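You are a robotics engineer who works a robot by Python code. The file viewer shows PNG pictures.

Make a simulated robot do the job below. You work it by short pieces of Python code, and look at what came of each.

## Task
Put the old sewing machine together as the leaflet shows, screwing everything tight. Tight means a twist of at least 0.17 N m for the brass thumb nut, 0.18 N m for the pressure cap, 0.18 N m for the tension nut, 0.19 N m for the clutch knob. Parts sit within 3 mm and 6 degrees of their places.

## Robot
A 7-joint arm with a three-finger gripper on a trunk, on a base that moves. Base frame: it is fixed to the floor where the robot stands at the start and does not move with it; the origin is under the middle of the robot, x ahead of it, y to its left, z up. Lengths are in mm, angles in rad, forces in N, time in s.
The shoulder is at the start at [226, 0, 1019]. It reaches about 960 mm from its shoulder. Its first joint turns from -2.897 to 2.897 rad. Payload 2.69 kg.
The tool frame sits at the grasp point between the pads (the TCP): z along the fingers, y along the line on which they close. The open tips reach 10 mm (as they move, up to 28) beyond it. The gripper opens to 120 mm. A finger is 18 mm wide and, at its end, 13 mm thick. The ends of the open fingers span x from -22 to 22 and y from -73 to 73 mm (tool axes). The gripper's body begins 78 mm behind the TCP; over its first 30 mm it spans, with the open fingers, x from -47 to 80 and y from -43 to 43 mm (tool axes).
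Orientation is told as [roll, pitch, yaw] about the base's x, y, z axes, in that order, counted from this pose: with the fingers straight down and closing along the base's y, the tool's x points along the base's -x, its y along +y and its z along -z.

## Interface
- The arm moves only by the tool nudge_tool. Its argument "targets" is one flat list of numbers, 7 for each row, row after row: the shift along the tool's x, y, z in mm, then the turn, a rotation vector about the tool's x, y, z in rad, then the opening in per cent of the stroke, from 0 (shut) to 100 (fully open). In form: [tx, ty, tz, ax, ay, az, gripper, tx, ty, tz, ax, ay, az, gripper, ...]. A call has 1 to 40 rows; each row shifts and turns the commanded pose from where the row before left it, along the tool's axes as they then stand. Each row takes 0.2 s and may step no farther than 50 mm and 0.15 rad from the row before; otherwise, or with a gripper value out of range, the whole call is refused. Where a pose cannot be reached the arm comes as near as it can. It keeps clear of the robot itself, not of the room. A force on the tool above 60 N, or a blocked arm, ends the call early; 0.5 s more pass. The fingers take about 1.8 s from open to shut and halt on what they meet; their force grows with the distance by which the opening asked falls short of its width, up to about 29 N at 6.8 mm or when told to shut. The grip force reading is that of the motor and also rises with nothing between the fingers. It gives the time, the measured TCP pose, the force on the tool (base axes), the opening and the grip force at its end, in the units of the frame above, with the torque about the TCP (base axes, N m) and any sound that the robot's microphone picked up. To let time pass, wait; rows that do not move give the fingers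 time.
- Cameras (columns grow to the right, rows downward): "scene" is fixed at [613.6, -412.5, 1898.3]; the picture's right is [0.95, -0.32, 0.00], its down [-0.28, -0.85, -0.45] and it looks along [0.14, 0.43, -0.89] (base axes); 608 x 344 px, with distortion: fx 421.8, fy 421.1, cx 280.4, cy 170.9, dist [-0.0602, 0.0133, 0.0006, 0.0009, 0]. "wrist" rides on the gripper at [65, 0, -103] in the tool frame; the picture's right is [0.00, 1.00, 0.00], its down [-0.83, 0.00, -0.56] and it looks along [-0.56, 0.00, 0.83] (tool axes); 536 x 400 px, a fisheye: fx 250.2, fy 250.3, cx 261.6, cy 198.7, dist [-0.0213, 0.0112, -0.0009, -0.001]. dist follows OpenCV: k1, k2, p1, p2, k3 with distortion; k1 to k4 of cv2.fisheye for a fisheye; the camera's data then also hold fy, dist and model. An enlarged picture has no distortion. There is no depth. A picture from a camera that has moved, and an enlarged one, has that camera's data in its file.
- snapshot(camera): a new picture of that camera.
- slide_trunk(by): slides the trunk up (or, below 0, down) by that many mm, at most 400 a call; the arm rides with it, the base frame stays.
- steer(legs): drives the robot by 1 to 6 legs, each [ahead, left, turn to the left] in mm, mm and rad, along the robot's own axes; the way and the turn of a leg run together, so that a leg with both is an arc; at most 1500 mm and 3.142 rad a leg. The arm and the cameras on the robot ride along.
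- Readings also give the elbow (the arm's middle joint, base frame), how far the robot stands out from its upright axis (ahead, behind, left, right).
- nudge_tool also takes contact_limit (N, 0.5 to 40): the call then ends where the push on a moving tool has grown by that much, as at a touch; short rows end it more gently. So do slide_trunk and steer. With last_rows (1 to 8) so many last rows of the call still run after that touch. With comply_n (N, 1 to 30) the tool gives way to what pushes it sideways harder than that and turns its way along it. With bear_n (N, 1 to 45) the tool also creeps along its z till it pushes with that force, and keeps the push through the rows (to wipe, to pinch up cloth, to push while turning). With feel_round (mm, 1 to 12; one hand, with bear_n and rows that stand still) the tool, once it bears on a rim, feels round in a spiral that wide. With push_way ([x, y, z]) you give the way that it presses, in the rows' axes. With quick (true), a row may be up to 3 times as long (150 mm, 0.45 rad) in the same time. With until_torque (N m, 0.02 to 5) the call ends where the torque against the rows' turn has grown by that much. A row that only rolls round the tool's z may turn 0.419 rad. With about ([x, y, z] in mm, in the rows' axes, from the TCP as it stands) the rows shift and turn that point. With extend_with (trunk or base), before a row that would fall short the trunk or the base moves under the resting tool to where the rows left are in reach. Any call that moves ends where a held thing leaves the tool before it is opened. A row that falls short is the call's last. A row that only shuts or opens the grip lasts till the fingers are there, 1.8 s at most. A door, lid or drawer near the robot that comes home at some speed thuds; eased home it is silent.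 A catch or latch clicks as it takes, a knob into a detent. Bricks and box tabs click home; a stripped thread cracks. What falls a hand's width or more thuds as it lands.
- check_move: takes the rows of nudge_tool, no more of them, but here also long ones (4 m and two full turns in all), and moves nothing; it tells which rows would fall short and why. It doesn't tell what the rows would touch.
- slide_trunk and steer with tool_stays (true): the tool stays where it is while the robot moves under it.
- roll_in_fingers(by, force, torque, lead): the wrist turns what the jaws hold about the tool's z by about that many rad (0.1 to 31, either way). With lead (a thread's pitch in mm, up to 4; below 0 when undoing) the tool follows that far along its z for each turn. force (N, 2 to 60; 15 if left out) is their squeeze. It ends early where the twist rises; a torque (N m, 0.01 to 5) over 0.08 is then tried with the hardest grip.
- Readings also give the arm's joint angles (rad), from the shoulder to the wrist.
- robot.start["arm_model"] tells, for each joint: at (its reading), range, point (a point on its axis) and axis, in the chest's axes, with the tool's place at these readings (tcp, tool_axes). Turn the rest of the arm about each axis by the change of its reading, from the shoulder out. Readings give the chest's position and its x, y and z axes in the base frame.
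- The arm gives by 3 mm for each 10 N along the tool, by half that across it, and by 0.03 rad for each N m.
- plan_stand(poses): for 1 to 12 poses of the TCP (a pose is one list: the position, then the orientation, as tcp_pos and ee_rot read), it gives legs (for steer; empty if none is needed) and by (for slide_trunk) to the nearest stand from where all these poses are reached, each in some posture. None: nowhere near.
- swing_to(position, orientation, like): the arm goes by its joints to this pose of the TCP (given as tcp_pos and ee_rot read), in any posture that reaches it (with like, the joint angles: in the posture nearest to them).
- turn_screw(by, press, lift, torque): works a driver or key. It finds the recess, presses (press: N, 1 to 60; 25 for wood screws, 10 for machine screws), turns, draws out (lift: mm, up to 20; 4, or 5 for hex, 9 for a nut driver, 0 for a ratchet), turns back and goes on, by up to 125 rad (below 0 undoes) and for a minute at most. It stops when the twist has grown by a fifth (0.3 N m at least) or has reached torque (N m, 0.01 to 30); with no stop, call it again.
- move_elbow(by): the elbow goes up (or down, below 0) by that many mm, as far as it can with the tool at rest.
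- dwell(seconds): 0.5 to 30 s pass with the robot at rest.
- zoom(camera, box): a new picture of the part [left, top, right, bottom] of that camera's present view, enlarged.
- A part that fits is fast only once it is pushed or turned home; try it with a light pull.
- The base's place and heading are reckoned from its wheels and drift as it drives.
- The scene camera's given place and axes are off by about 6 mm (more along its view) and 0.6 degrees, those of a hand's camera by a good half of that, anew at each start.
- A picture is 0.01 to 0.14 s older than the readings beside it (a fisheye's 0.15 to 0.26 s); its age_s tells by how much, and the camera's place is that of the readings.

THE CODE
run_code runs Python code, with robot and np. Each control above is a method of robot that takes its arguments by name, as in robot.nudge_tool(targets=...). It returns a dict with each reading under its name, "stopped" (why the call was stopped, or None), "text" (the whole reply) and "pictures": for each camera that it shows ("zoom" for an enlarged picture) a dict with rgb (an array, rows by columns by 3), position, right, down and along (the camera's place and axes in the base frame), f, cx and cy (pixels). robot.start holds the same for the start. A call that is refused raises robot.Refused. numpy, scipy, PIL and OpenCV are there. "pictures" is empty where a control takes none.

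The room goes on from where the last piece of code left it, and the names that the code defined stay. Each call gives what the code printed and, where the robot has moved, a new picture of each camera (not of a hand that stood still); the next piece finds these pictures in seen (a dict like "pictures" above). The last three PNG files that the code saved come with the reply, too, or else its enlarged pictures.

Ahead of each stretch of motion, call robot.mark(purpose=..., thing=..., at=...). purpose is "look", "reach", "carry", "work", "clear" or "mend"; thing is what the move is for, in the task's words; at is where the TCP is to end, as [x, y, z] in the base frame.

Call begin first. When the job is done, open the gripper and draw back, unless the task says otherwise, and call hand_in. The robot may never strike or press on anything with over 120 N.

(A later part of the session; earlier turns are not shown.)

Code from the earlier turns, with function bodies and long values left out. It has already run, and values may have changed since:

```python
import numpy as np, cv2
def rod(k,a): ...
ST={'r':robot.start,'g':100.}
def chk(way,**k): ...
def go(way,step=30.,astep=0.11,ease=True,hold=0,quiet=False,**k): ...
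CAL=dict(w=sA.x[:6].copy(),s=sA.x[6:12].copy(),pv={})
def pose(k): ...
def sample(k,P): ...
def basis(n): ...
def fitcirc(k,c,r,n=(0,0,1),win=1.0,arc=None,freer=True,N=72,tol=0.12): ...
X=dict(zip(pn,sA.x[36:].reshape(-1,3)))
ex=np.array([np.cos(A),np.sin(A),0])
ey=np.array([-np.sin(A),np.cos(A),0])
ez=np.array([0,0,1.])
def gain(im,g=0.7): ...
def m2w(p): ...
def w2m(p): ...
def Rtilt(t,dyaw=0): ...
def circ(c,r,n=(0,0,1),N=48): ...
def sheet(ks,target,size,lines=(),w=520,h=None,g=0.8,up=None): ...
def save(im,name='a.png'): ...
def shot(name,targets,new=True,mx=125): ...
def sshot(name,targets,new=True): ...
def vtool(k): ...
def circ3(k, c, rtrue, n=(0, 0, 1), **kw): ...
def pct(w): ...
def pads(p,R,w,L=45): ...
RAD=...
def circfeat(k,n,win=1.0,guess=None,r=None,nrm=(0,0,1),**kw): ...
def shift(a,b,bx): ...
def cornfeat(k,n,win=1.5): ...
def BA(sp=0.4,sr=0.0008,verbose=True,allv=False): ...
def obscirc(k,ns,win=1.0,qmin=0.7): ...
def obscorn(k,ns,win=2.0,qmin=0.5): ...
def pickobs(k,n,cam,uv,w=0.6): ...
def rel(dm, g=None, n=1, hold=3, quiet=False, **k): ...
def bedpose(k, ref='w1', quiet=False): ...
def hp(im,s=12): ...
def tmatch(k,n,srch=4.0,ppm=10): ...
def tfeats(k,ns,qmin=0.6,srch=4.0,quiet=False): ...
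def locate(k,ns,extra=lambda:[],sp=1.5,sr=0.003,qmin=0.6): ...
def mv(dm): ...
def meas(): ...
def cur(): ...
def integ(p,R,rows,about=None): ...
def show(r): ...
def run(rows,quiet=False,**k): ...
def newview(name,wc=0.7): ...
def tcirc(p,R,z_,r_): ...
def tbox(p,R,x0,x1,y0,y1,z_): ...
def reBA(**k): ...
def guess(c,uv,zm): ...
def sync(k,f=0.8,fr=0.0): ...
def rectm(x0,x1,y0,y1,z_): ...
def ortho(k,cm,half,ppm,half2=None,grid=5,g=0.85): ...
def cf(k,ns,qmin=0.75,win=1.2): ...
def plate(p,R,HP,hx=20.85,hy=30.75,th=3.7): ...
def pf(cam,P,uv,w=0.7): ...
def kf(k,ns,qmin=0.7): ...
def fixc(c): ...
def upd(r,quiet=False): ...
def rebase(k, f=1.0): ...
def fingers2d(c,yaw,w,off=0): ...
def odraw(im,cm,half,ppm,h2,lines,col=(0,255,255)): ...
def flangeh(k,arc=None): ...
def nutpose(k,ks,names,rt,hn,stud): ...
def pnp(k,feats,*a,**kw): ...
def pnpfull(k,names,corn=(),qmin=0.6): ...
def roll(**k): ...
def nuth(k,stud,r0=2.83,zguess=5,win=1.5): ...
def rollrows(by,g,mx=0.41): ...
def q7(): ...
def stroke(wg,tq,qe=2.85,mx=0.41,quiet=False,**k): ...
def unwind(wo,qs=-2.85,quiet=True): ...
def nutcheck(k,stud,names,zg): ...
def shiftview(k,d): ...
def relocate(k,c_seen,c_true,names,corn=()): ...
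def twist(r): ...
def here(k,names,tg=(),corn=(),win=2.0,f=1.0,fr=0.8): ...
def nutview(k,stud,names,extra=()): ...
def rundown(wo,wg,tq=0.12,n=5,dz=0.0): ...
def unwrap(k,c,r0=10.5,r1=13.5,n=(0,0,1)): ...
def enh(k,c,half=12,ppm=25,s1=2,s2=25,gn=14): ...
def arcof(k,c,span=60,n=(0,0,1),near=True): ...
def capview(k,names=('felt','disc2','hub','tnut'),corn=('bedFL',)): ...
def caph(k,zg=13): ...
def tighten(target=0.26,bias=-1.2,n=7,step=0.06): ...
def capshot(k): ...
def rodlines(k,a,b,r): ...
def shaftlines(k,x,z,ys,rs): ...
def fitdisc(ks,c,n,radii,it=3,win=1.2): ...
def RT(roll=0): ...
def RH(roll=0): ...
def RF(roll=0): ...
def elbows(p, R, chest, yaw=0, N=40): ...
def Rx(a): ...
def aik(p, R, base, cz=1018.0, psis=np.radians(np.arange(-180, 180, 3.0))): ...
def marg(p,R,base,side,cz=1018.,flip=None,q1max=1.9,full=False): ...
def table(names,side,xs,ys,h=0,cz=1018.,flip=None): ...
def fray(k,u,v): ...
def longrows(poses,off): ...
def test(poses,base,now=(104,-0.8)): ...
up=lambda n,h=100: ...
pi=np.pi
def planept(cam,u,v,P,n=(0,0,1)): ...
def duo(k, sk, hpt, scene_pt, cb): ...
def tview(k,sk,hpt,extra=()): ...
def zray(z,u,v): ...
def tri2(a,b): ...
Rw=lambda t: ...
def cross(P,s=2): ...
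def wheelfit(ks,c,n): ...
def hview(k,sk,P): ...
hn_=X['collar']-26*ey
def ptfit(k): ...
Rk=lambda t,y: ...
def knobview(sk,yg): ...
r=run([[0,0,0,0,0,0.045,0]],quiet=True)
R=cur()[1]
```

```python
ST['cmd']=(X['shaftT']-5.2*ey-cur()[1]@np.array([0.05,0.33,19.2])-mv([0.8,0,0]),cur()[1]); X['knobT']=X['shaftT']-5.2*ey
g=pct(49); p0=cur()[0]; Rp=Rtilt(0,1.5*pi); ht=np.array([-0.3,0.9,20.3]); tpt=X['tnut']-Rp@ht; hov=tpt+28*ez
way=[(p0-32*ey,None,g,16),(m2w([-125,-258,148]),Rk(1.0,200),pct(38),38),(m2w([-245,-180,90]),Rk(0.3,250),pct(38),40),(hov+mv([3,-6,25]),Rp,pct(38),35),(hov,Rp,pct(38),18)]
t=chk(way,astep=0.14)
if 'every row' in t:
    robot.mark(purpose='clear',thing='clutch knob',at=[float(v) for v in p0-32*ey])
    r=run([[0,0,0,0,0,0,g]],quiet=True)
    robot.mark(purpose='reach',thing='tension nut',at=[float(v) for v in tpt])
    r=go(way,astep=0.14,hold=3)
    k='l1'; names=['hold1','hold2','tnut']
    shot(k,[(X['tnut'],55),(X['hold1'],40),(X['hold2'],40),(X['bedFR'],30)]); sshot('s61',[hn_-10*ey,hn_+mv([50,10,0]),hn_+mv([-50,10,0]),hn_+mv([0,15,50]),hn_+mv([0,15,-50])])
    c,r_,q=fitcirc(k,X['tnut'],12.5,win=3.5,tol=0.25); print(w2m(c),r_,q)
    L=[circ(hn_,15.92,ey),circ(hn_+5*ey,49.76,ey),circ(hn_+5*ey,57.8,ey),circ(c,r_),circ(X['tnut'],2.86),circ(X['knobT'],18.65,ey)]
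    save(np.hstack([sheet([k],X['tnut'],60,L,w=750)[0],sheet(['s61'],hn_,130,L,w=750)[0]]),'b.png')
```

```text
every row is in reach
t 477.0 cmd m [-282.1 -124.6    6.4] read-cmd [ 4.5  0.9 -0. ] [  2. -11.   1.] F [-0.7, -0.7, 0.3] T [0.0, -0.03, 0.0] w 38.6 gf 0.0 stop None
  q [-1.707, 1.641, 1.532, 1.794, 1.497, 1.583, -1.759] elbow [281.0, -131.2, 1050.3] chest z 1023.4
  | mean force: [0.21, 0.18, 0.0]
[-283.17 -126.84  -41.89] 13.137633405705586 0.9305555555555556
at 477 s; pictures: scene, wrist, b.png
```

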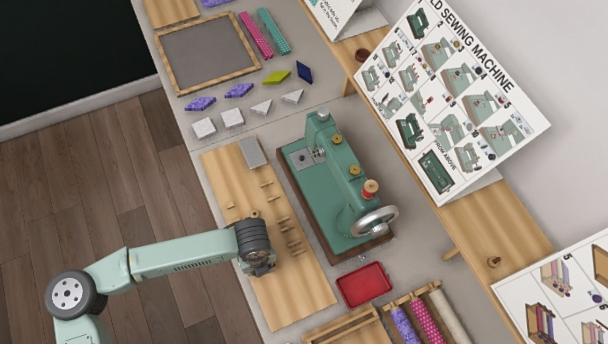

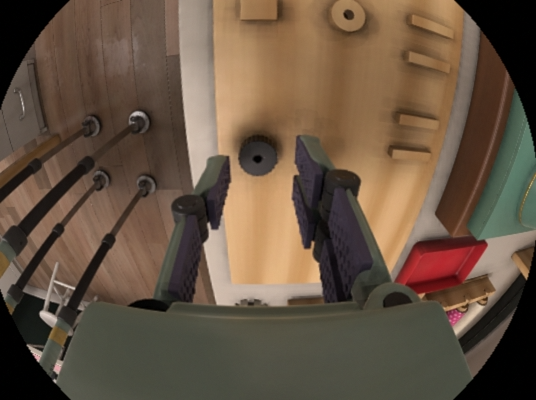

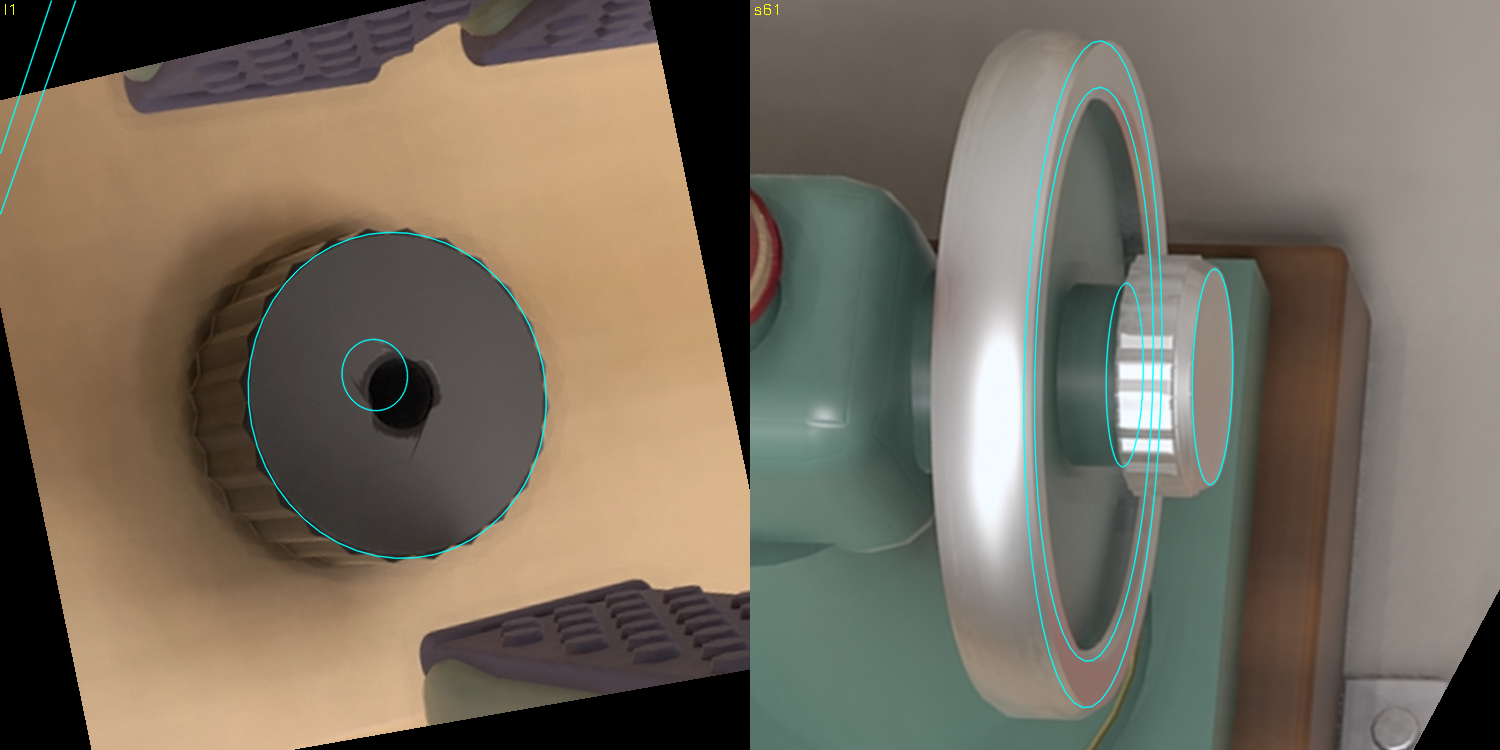

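```python
X['tnutO']=X['tnut']; RAD['tnutO']=13.15; names=['hold2','tnutO','tnut']
relocate('l1',c,X['tnut'],names,['bedFR']); sync('l1',1,0.7); g=ST['g']
r=go([(tpt+12*ez,Rp,g,12),(tpt,Rp,g,7)],hold=3,quiet=True)
k='l2'; shot(k,[(X['tnut'],55),(X['hold2'],40),(X['bedFR'],30)])
c,r_,q=fitcirc(k,X['tnut'],13.15,win=2.0,tol=0.2); relocate(k,c,X['tnut'],names,['bedFR']); sync(k,1,0.7); p,R=vtool(k); e=R.T@(X['tnut']-p); print(e,R[:,2])
if abs(e[0]+0.3)<1.8 and abs(e[1]-0.9)<1.8 and e[2]<22.5:
    g=pct(20.5); r=run([[0,0,0,0,0,0,g]]*2)
    k='l3'; shot(k,[(X['tnut'],55)]); CAL['pv'][k]=CAL['pv']['l2'].copy(); p,R=vtool(k)
    c2,r2,q2=fitcirc(k,X['tnut'],13.15,win=1.5); print(R.T@(c2-p),r2,q2); c3,r3,q3=fitcirc(k,c2,2.86,win=0.8); print(R.T@(c3-p),r3,q3)
```

```text
l1 [('hold2', 1.0), ('tnutO', 0.86), ('tnut', 0.62)] TCP [-279.16 -122.44    5.75] sd [0.09 0.21 0.29] maxres 2.0
sync [ 2.96  2.13 -0.65] [ -1.2 -10.    3. ]
l2 [('hold2', 0.97), ('tnutO', 0.88), ('tnut', 0.71)] TCP [-282.33 -125.27  -20.83] sd [0.09 0.14 0.28] maxres 1.3
sync [-0.21 -0.7   0.77] [ 3.3 -1.9  2.5]
[ 0.34  1.07 21.07] [ 0.  0. -1.]
t 479.9 cmd m [-282.3 -125.3  -20.8] read-cmd [ 1.4 -1.6  0.1] [ 3. -3. -1.] F [0.0, 0.3, -0.2] T [-0.03, 0.02, 0.02] w 25.6 gf 17.0 stop None
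  q [-1.71, 1.613, 1.578, 1.812, 1.536, 1.552, -1.77] elbow [281.3, -133.7, 1039.1] chest z 1023.4
  | mean force: [-0.15, 0.03, 0.09]
[ 0.39  0.39 21.16] 13.186721756945271 0.6111111111111112
[-0.01  0.41 21.16] 3.1087256349571817 0.6527777777777778
at 480 s; pictures: scene, wrist, 1601_zoom.png, 1602_zoom.png, 1605_zoom.png
```

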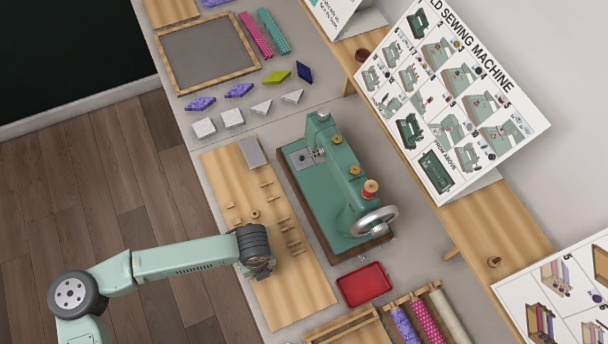

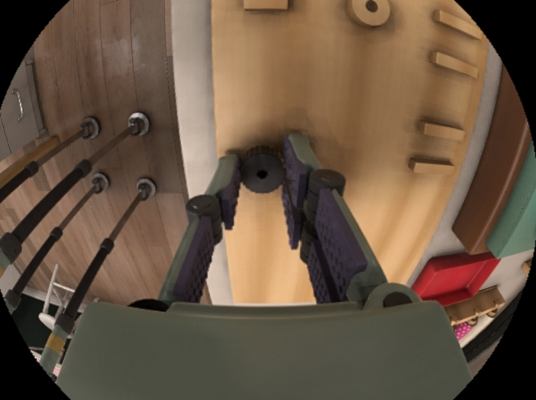

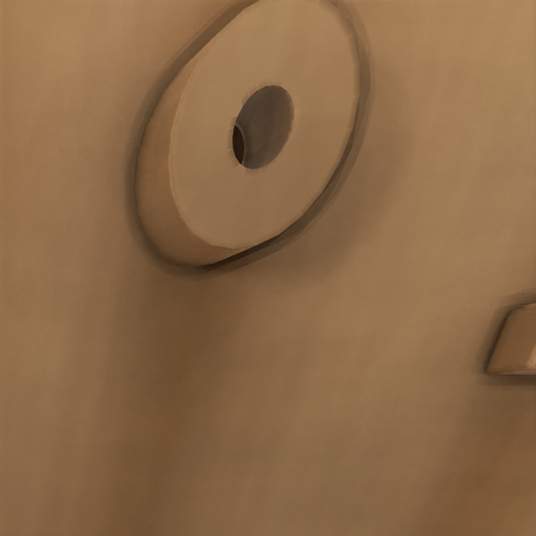

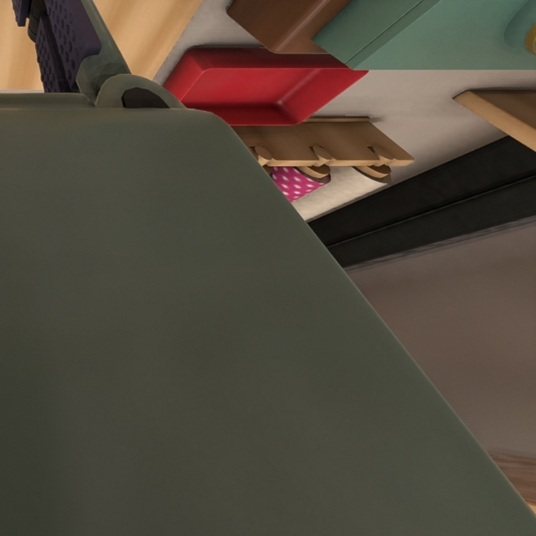

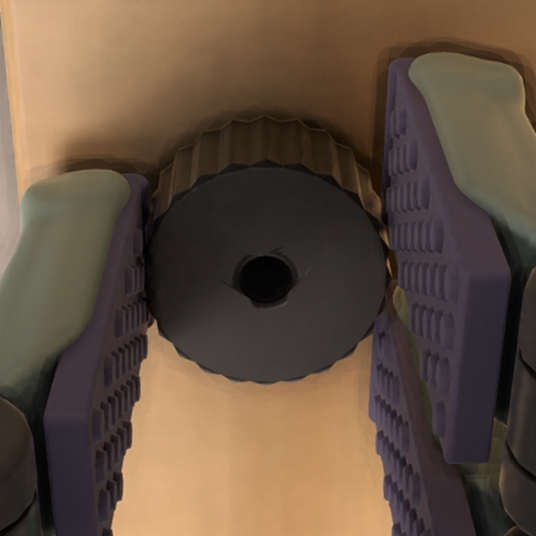

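```python
hd=np.array([0.2,0.4,21.1]); Rq=lambda t,y:rod(ey,-t)@Rtilt(0,np.radians(y)); Rn=Rq(pi/2,360); print(np.allclose(Rn,RT(0)))
TC=mv([2.5,-1.0,2.0]); tp=X['tstud']-(12.1+5)*ex-Rn@hd+TC; p0=cur()[0]
way=[(p0+mv([0,0,30]),Rp,g,16),(m2w([-225,-25,115]),Rq(0.85,320),g,40),(tp-28*ex,Rn,g,35),(tp,Rn,g,12)]
t=chk(way,astep=0.14)
if 'every row' in t:
    robot.mark(purpose='carry',thing='tension nut',at=[float(v) for v in tp+12*ex])
    r=go(way,astep=0.14,hold=3); ST['cmd']=(cur()[0]-TC,cur()[1])
    k='l4'; shot(k,[(X['tstud']+8*ex,70),(X['cap'],50),(X['pinT'],40),(X['nut1'],40),(X['nut2'],40),(m2w([0,110,60]),130)]); sshot('s62',[X['tstud']+5*ex]); p,R=vtool(k); h=p+R@hd
    L=[circ(h,13.15,ex),circ(h,2.9,ex),circ(h+12.1*ex,13.7,ex),circ(X['tback'],15.85,ex),circ(X['tback']+mv([-8.6,0,-0.33]),13.9,ex),circ(X['tstud'],2.0,ex)]
    save(np.hstack([sheet([k],X['tstud']+5*ex,56,L,w=750,up=ez)[0],sheet(['s62'],X['tstud']+4*ex,64,L,w=750)[0]]),'a.png')
```

```text
True
every row is in reach
t 484.8 cmd m [-98.2  43.7 154.8] read-cmd [ 1.4 -3.1 -0.6] [ 1.  5. -1.] F [-0.9, -0.5, -0.9] T [-0.01, -0.01, 0.04] w 25.6 gf 16.8 stop None
  q [-1.663, 1.051, 1.014, 1.401, 1.319, 0.579, -2.32] elbow [296.2, -170.4, 861.8] chest z 1023.6
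  | mean force: [0.1, 0.21, -0.39]
at 485 s; pictures: scene, wrist, a.png
```

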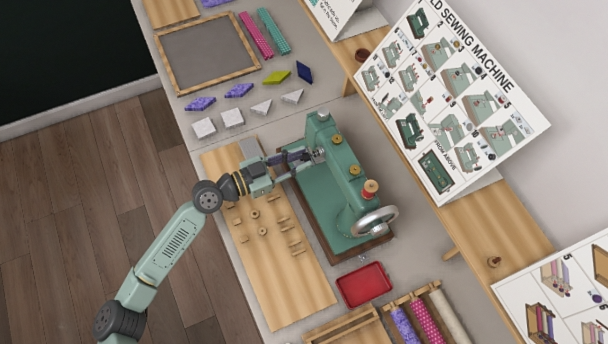

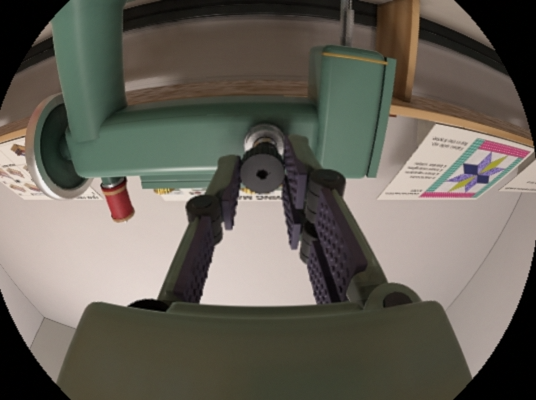

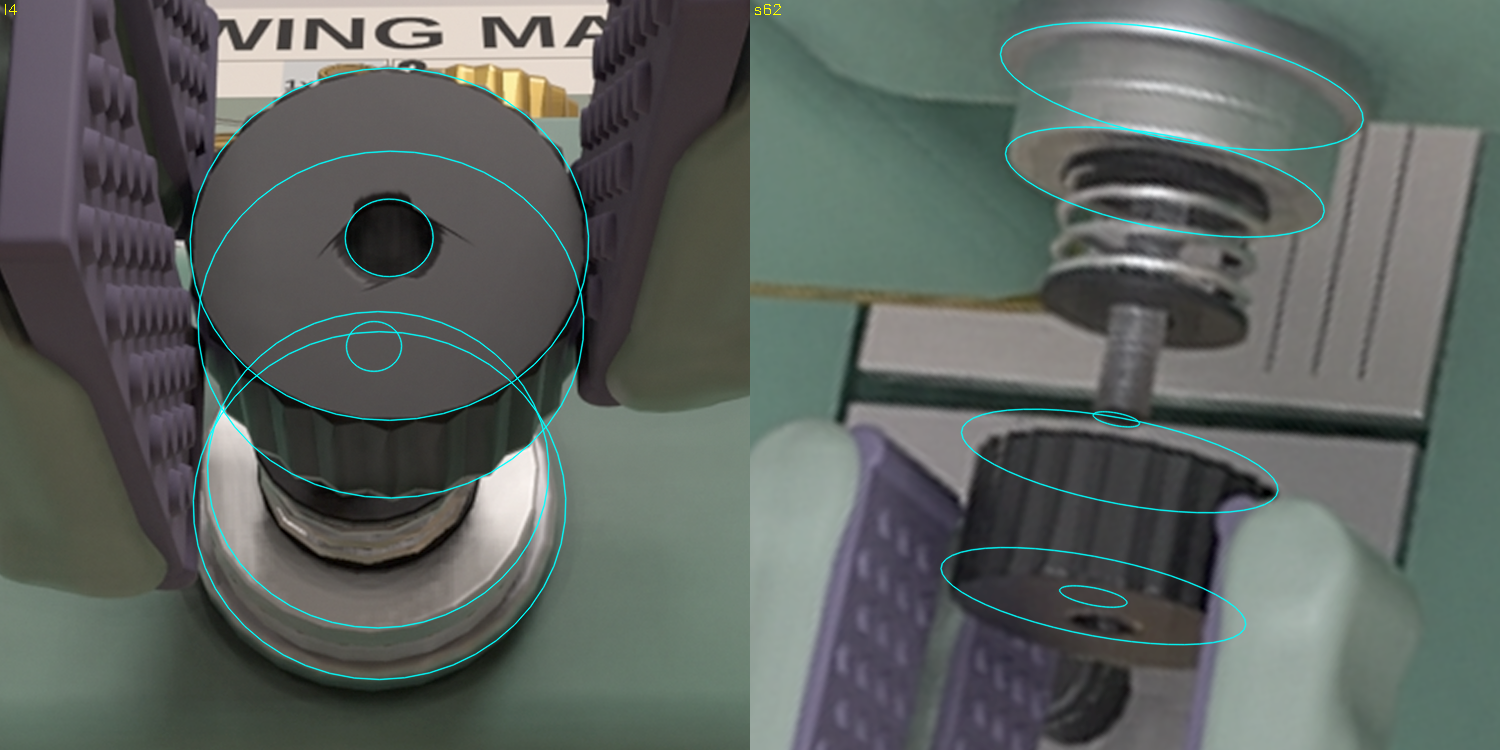

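```python
c,r_,q=fitcirc('l4',X['tback']+mv([0,0.2,0.1]),15.85,-ex,win=0.8,arc=(10,170),freer=False); print(w2m(c),r_,q)
c3,r3,q3=fitcirc('l4',X['tback']+mv([-8.6,0,-0.33]),13.9,-ex,win=0.8,arc=(20,160),freer=False); print(w2m(c3),q3)
ims,css=sheet(['s62'],X['tstud']+4*ex,64,[],w=750); sp=planept(css[0],1101-750,620,h-2*ex,ex)
h=duo('l4','s62',hd,sp,c); print('nut face - stud tip',w2m(h)-w2m(X['tstud'])); p,R=vtool('l4'); print([round(1000*R[:,2]@v) for v in (ex,ey,ez)])
L=[circ(h,13.15,ex),circ(h,2.9,ex),circ(h+12.1*ex,13.7,ex),circ(X['tback'],15.85,ex),circ(X['tback']+mv([-8.6,0,-0.33]),13.9,ex),circ(X['tstud'],2.0,ex)]
save(np.hstack([sheet(['l4'],X['tback']-6*ex,44,L,w=750,up=ez)[0],sheet(['s62'],X['tstud']-6*ex,44,L+rodlines('s62',X['tstud'],X['tback'],2.5),w=750)[0]]),'b.png')
```

```text
[-32.3   45.79 152.59] 15.849976003615515 0.9305555555555556
[-40.9   46.15 152.02] 0.6805555555555556
shift [-1.82 -0.73 -0.81] res 0.2
nut face - stud tip [-17.76  -1.98  -0.43]
[1000, 0, -1]
at 485 s; pictures: b.png
```

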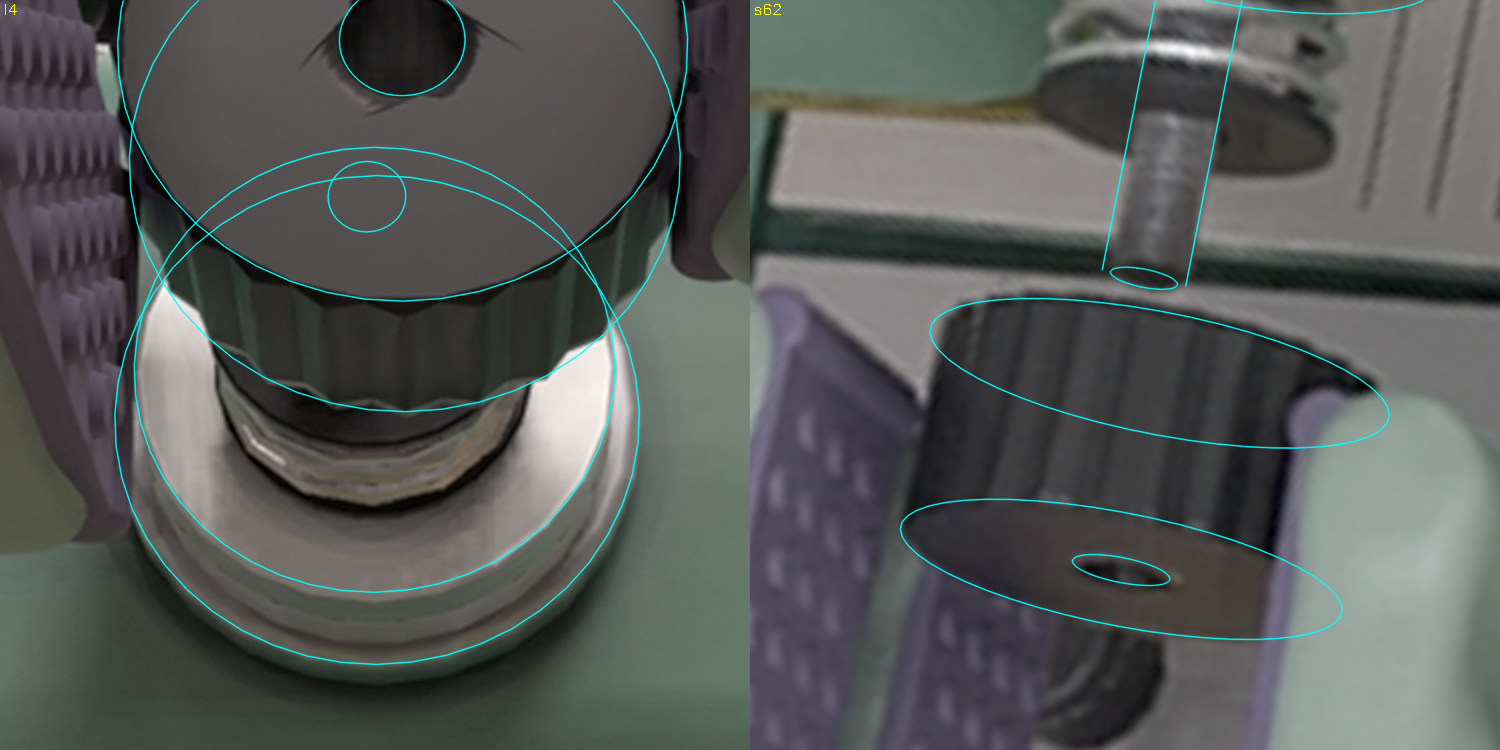

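```python
shiftview('l4',0.12*ey); sync('l4',1,0.4)
t1=X['tstud']-13.6*ex-Rn@hd; t2=X['tstud']-6.5*ex-Rn@hd
r=go([(t1,Rn,g,4.7),(t2,Rn,g,1.9)],ease=False,hold=3,contact_limit=4)
def tnutview(sk,xg):
    sshot(sk,[X['tstud']+5*ex]); h=X['tstud']-xg*ex
    L=[circ(h,13.15,ex),circ(h,2.9,ex),circ(h+12.1*ex,13.7,ex),circ(X['tback'],15.85,ex),circ(X['tback']+mv([-8.6,0,-0.33]),13.9,ex)]
    return sheet([sk],X['tstud']+8*ex,56,L,w=800)[0]
save(tnutview('s63',9.2),'a.png')
```

```text
sync [-0.66 -1.85 -0.4 ] [ 0.2  1.5 -0.3]
t 486.6 cmd m [-85.   42.4 155.5] read-cmd [0. 0. 0.] [0. 0. 0.] F [-0.8, 0.1, -0.2] T [0.03, -0.02, 0.0] w 25.6 gf 17.1 stop stopped in row 7: the force on the tool changed by as much as was asked; the commanded pose now lies on the row's line, as far along as the tool got
  q [-1.628, 1.063, 1.002, 1.361, 1.307, 0.576, -2.299] elbow [306.9, -167.3, 865.6] chest z 1023.6
  | mean force: [-0.55, -0.78, -0.38]
  | stopped in row 7: the force on the tool changed by as much as was asked; the commanded pose now lies on the row's line, as far along as the tool got
at 487 s; pictures: scene, wrist, a.png
```

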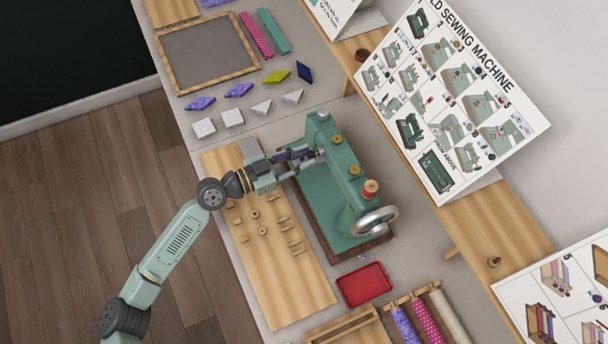

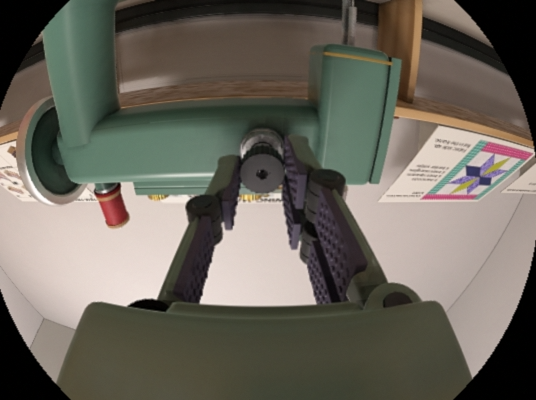

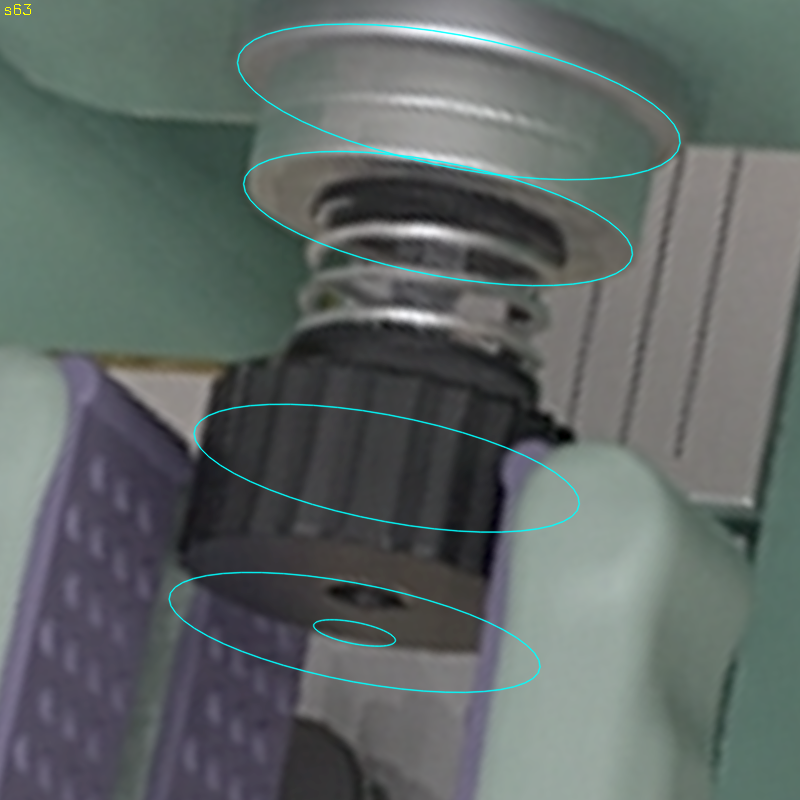

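```python
robot.mark(purpose='work',thing='tension nut',at=[float(v) for v in cur()[0]+4*ex])
rows=rollrows(2.8-q7(),g,0.38)+[[0,0,0,0,0,0,g]]*2
r=run(rows,bear_n=4,until_torque=0.12)
save(tnutview('s64',5.6),'b.png')
```

```text
t 490.1 cmd m [-84.4  42.2 154.3] read-cmd [0. 0. 0.] [0. 0. 0.] F [-5.5, -0.5, -1.1] T [0.0, 0.12, 0.02] w 25.6 gf 16.6 stop None
  q [-1.513, 0.948, 0.756, 1.356, 1.522, 0.721, 2.77] elbow [336.0, -189.6, 834.0] chest z 1023.6
  | mean force: [-3.66, -1.09, -1.56]
at 490 s; pictures: scene, wrist, b.png
```

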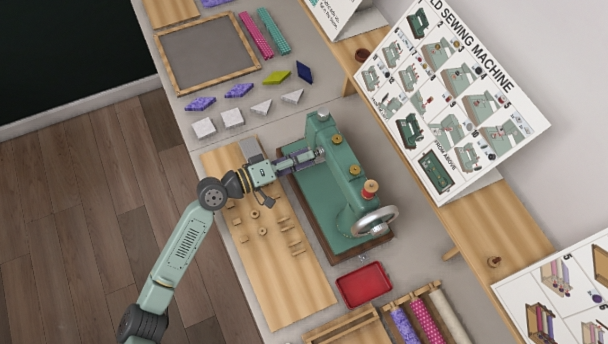

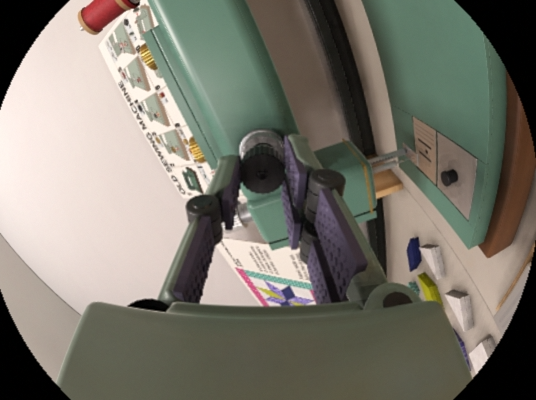

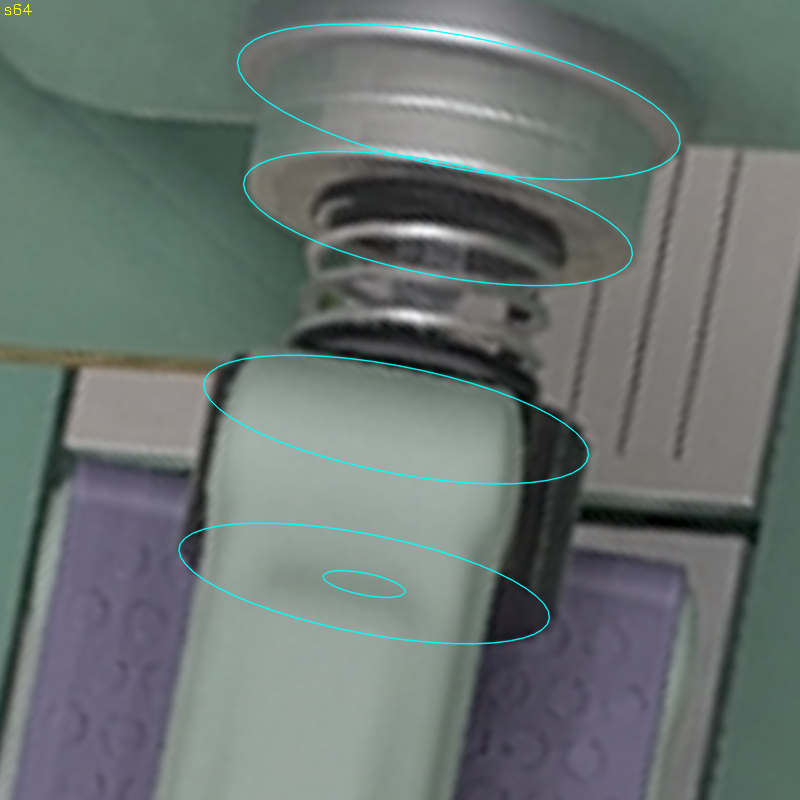

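```python
r=rundown(34,22,n=2)
if not r['stopped']: r=rundown(34,22,n=1,dz=1.5)
print(r['elbow'],r['joint angles'])
save(tnutview('s65',3.4),'a.png')
```

```text
498.5 q7 2.813 w 25.2 gf 11.7 F [2.8, 0.5, -0.6] tw 0.02 None []
505.9 q7 2.808 w 25.6 gf 11.0 F [2.2, -0.3, 0.1] tw -0.02 None []
513.8 q7 2.812 w 25.6 gf 11.5 F [3.5, 2.9, -0.9] tw -0.00 None []
[345.3, -187.6, 835.5] [-1.499, 0.946, 0.744, 1.349, 1.532, 0.721, 2.812]
at 514 s; pictures: scene, wrist, a.png
```

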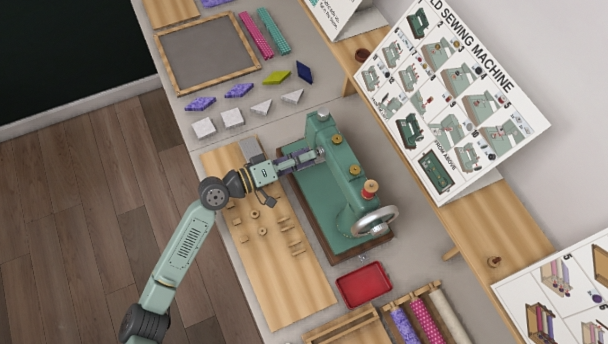

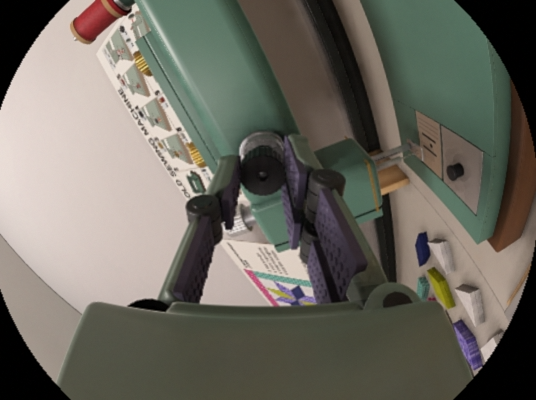

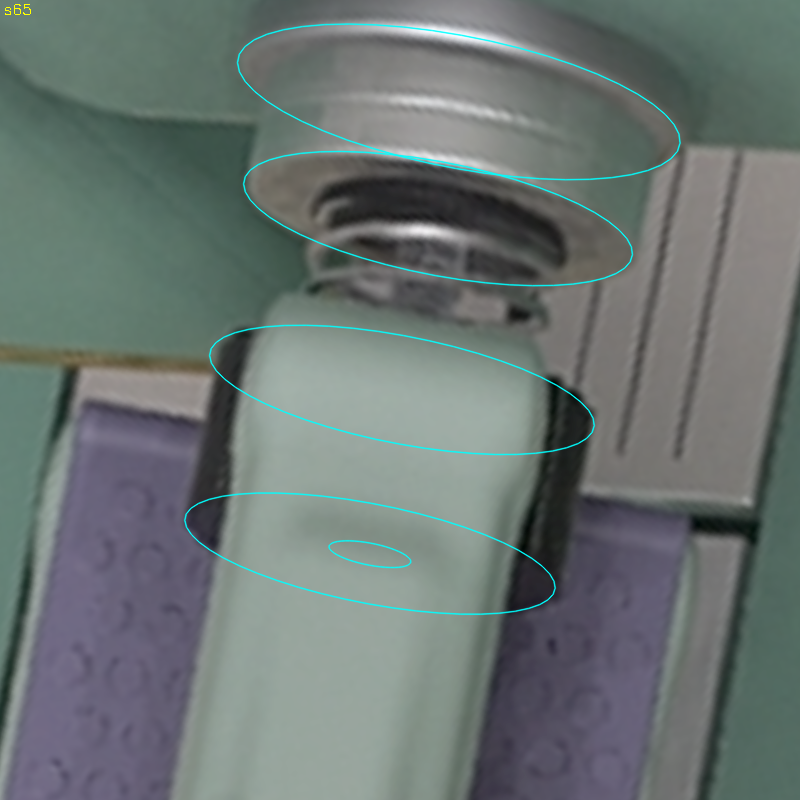

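```python
r=rundown(34,22,n=3)
print(r['elbow'],r['joint angles'])
save(tnutview('s66',2.4),'b.png')
```

```text
521.4 q7 0.77 w 25.5 gf 11.4 F [0.2, 1.5, 0.7] tw -0.04 stopped in row 11: the torque grew by the amount asked; the commanded pose is now the measured one []
[337.1, -181.8, 840.1] [-1.52, 0.967, 0.785, 1.347, 1.501, 0.705, 0.77]
at 521 s; pictures: scene, wrist, b.png
```

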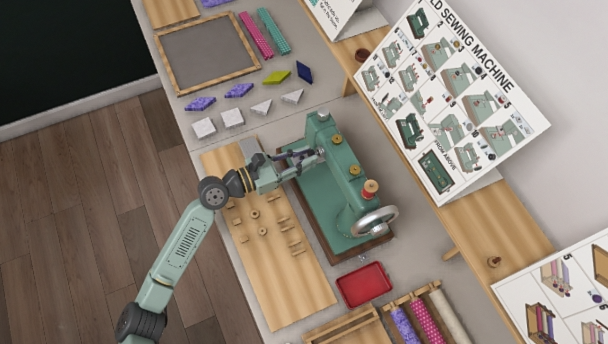

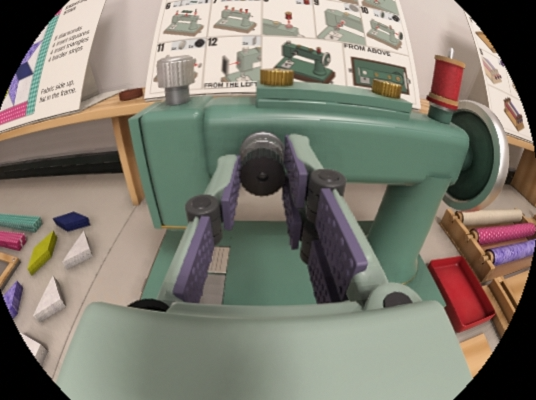

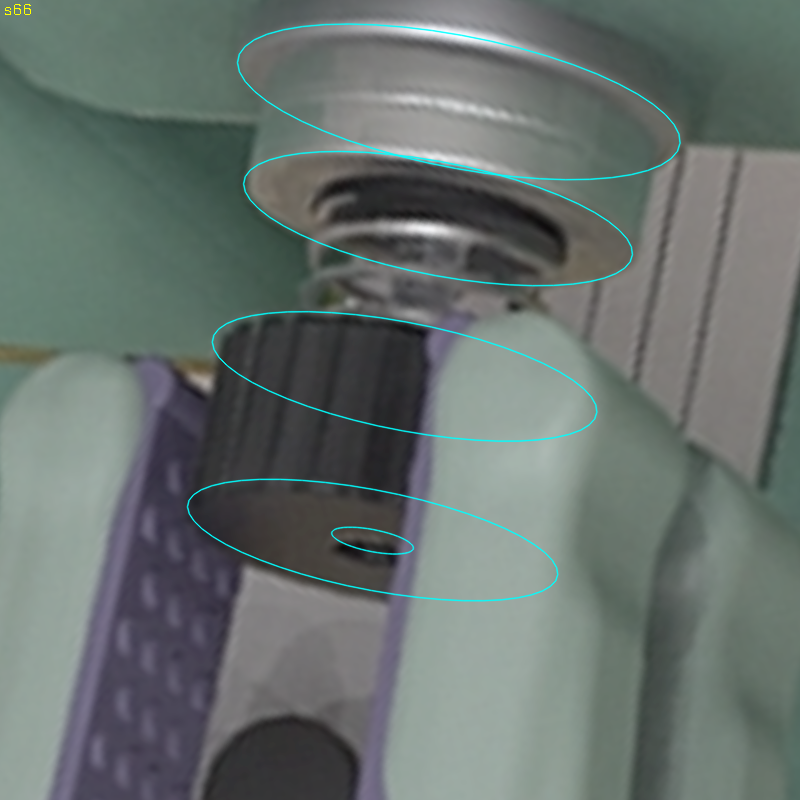

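```python
X['tnutF']=X['tstud']-2.75*ex
def tshot(k):
    shot(k,[(X['tnutF']+8*ex,55)]); p,R=vtool(k); c=p+R@np.array([0,0.6,18.5])
    c,r_,q=fitcirc(k,c,2.95,-ex,win=2.0); c,r_,q=fitcirc(k,c,13.15,-ex,win=0.7,freer=False); shiftview(k,X['tnutF']-c); print(k,round(q,2),R.T@(c-p))
def tface(k):
    e1,e2,n=basis(-ex); a=np.arange(-16,16,0.05); P=X['tnutF']+a[None,:,None]*e1+a[:,None,None]*e2
    return gain(sample(k,P),0.5).astype(np.uint8)
tshot('l5')
r=tighten(target=0.26,bias=-1.2,n=4,step=0.06)
r=run([[0,0,0,0,0,0,0]]*2,quiet=True); print(twist(r)); tshot('l6')
save(np.hstack([tface('l5'),tface('l6')]),'a.png')
```

```text
l5 0.61 [-0.05  0.54 18.5 ]
522.7 q7 0.88 twist 0.20 F [ 2.7 -1.   1.3] w 25.5 27.8 None []
523.1 q7 0.932 twist 0.19 F [ 3.  -0.9  0. ] w 25.5 28.0 None []
523.7 q7 0.988 twist 0.23 F [ 1.1 -0.   0.9] w 25.5 27.9 None []
524.1 q7 1.04 twist 0.23 F [ 2.3 -1.9  0.5] w 25.5 27.5 None []
0.1610489092688123
l6 0.53 [ 0.06  0.55 18.5 ]
at 525 s; pictures: scene, wrist, a.png
```

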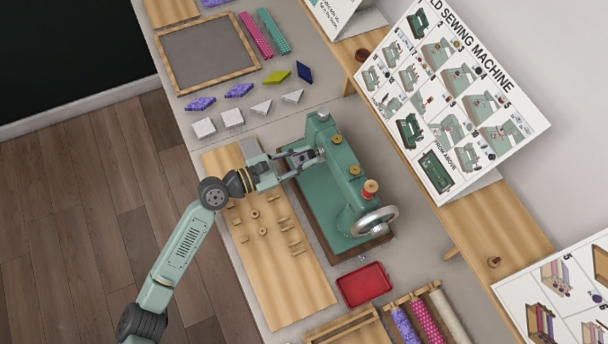

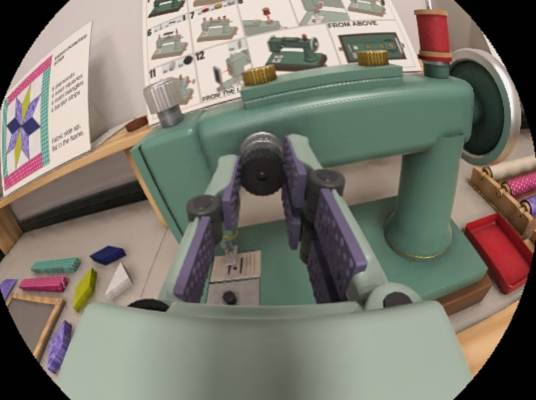

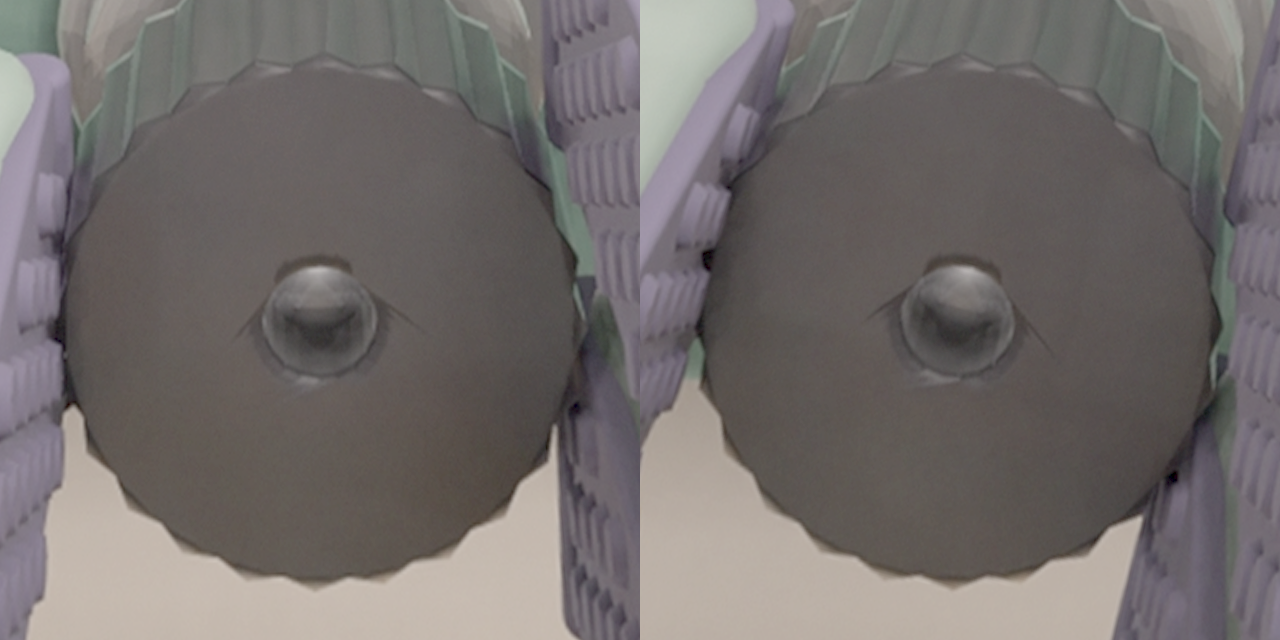

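```python
r=run([[0,0,0,0,0,0.13,0]],quiet=True); R=cur()[1]; print(r['time_s'],q7(),'twist %.2f'%twist(r),(R.T@r['force']).round(1),[l for l in r['text'].split('\n') if 'hear' in l or 'sound' in l or 'crack' in l])
r=run([[0,0,0,0,0,0,0]],quiet=True); print(twist(r)); tshot('l7')
save(np.hstack([tface('l6'),tface('l7')]),'b.png')
```

```text
525.1 1.171 twist 0.23 [ 2.9 -0.7  0.4] []
0.28216650429550894
l7 0.54 [ 0.02  0.42 18.5 ]
at 525 s; pictures: scene, wrist, b.png
```

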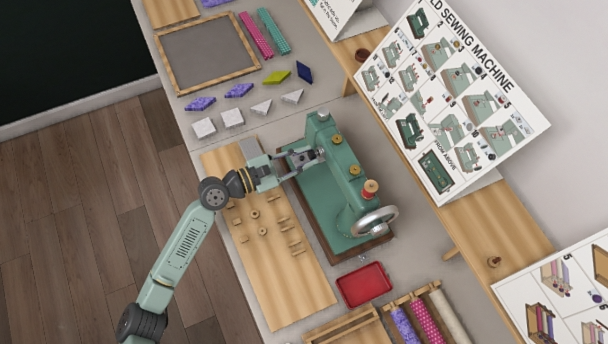

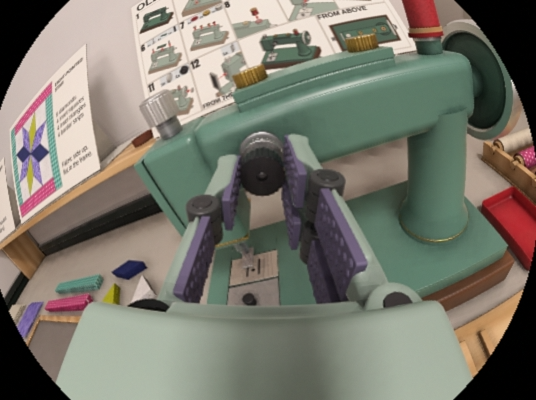

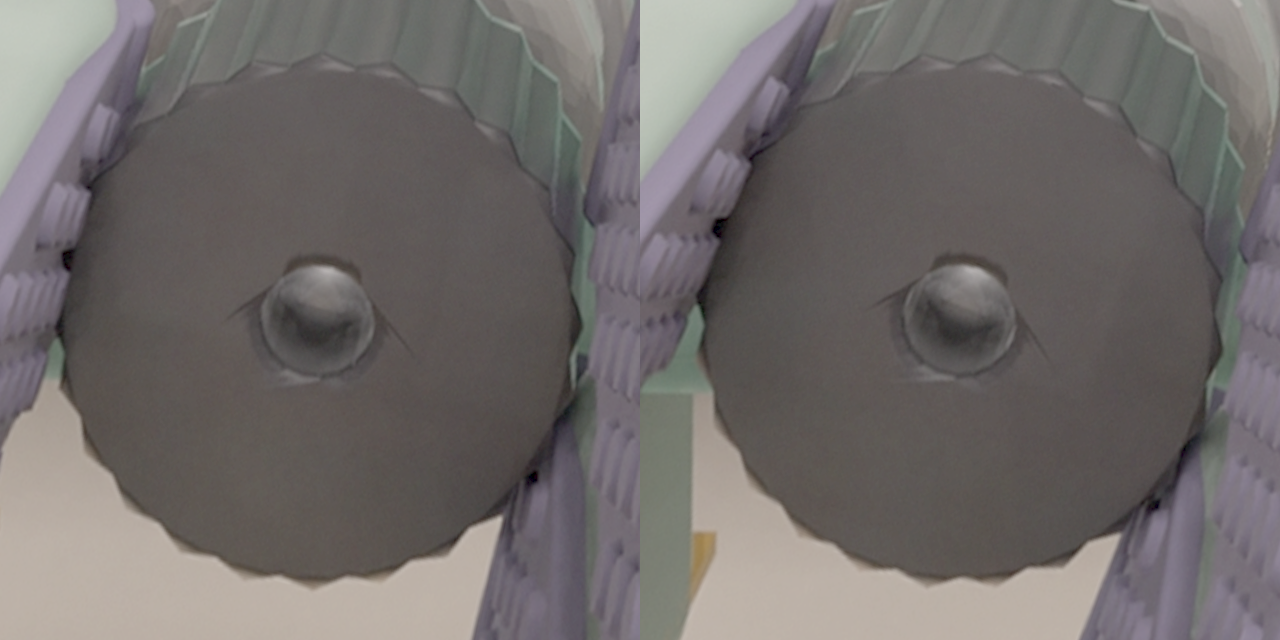

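```python
z=robot.zoom(camera='scene',box=[362,58,442,138])['pictures']['zoom']; a=z['rgb']
z2=robot.zoom(camera='wrist',box=[185,55,255,112])['pictures']['zoom']; b=z2['rgb']
print(a.shape,b.shape)
shot('d9',[],new=False)
c=sheet(['d9'],pose('d9')[0]+fray('d9',225,112)[1]*350,90,[],w=700,up=ez)[0]
save(cv2.resize(a,None,fx=2,fy=2,interpolation=cv2.INTER_CUBIC),'a.png'); save(cv2.resize(b,None,fx=2,fy=2,interpolation=cv2.INTER_CUBIC),'b.png')
import os; print([f for f in os.listdir('.') if f.endswith('.png') and not f[0].isdigit()][:40])
```

```text
(346, 608, 3) (536, 536, 3)
['l1.png', 'w2.png', 'mach.png', 'leaf.png', 'l2.png', 'parts.png', 'a.png', 'l3.png', 'c.png', 'f2.png', 'w4.png', 'big.png', 'l4.png', 'f1.png', 'w3.png', 'w1.png', 'b.png']
at 525 s; pictures: a.png, b.png
```

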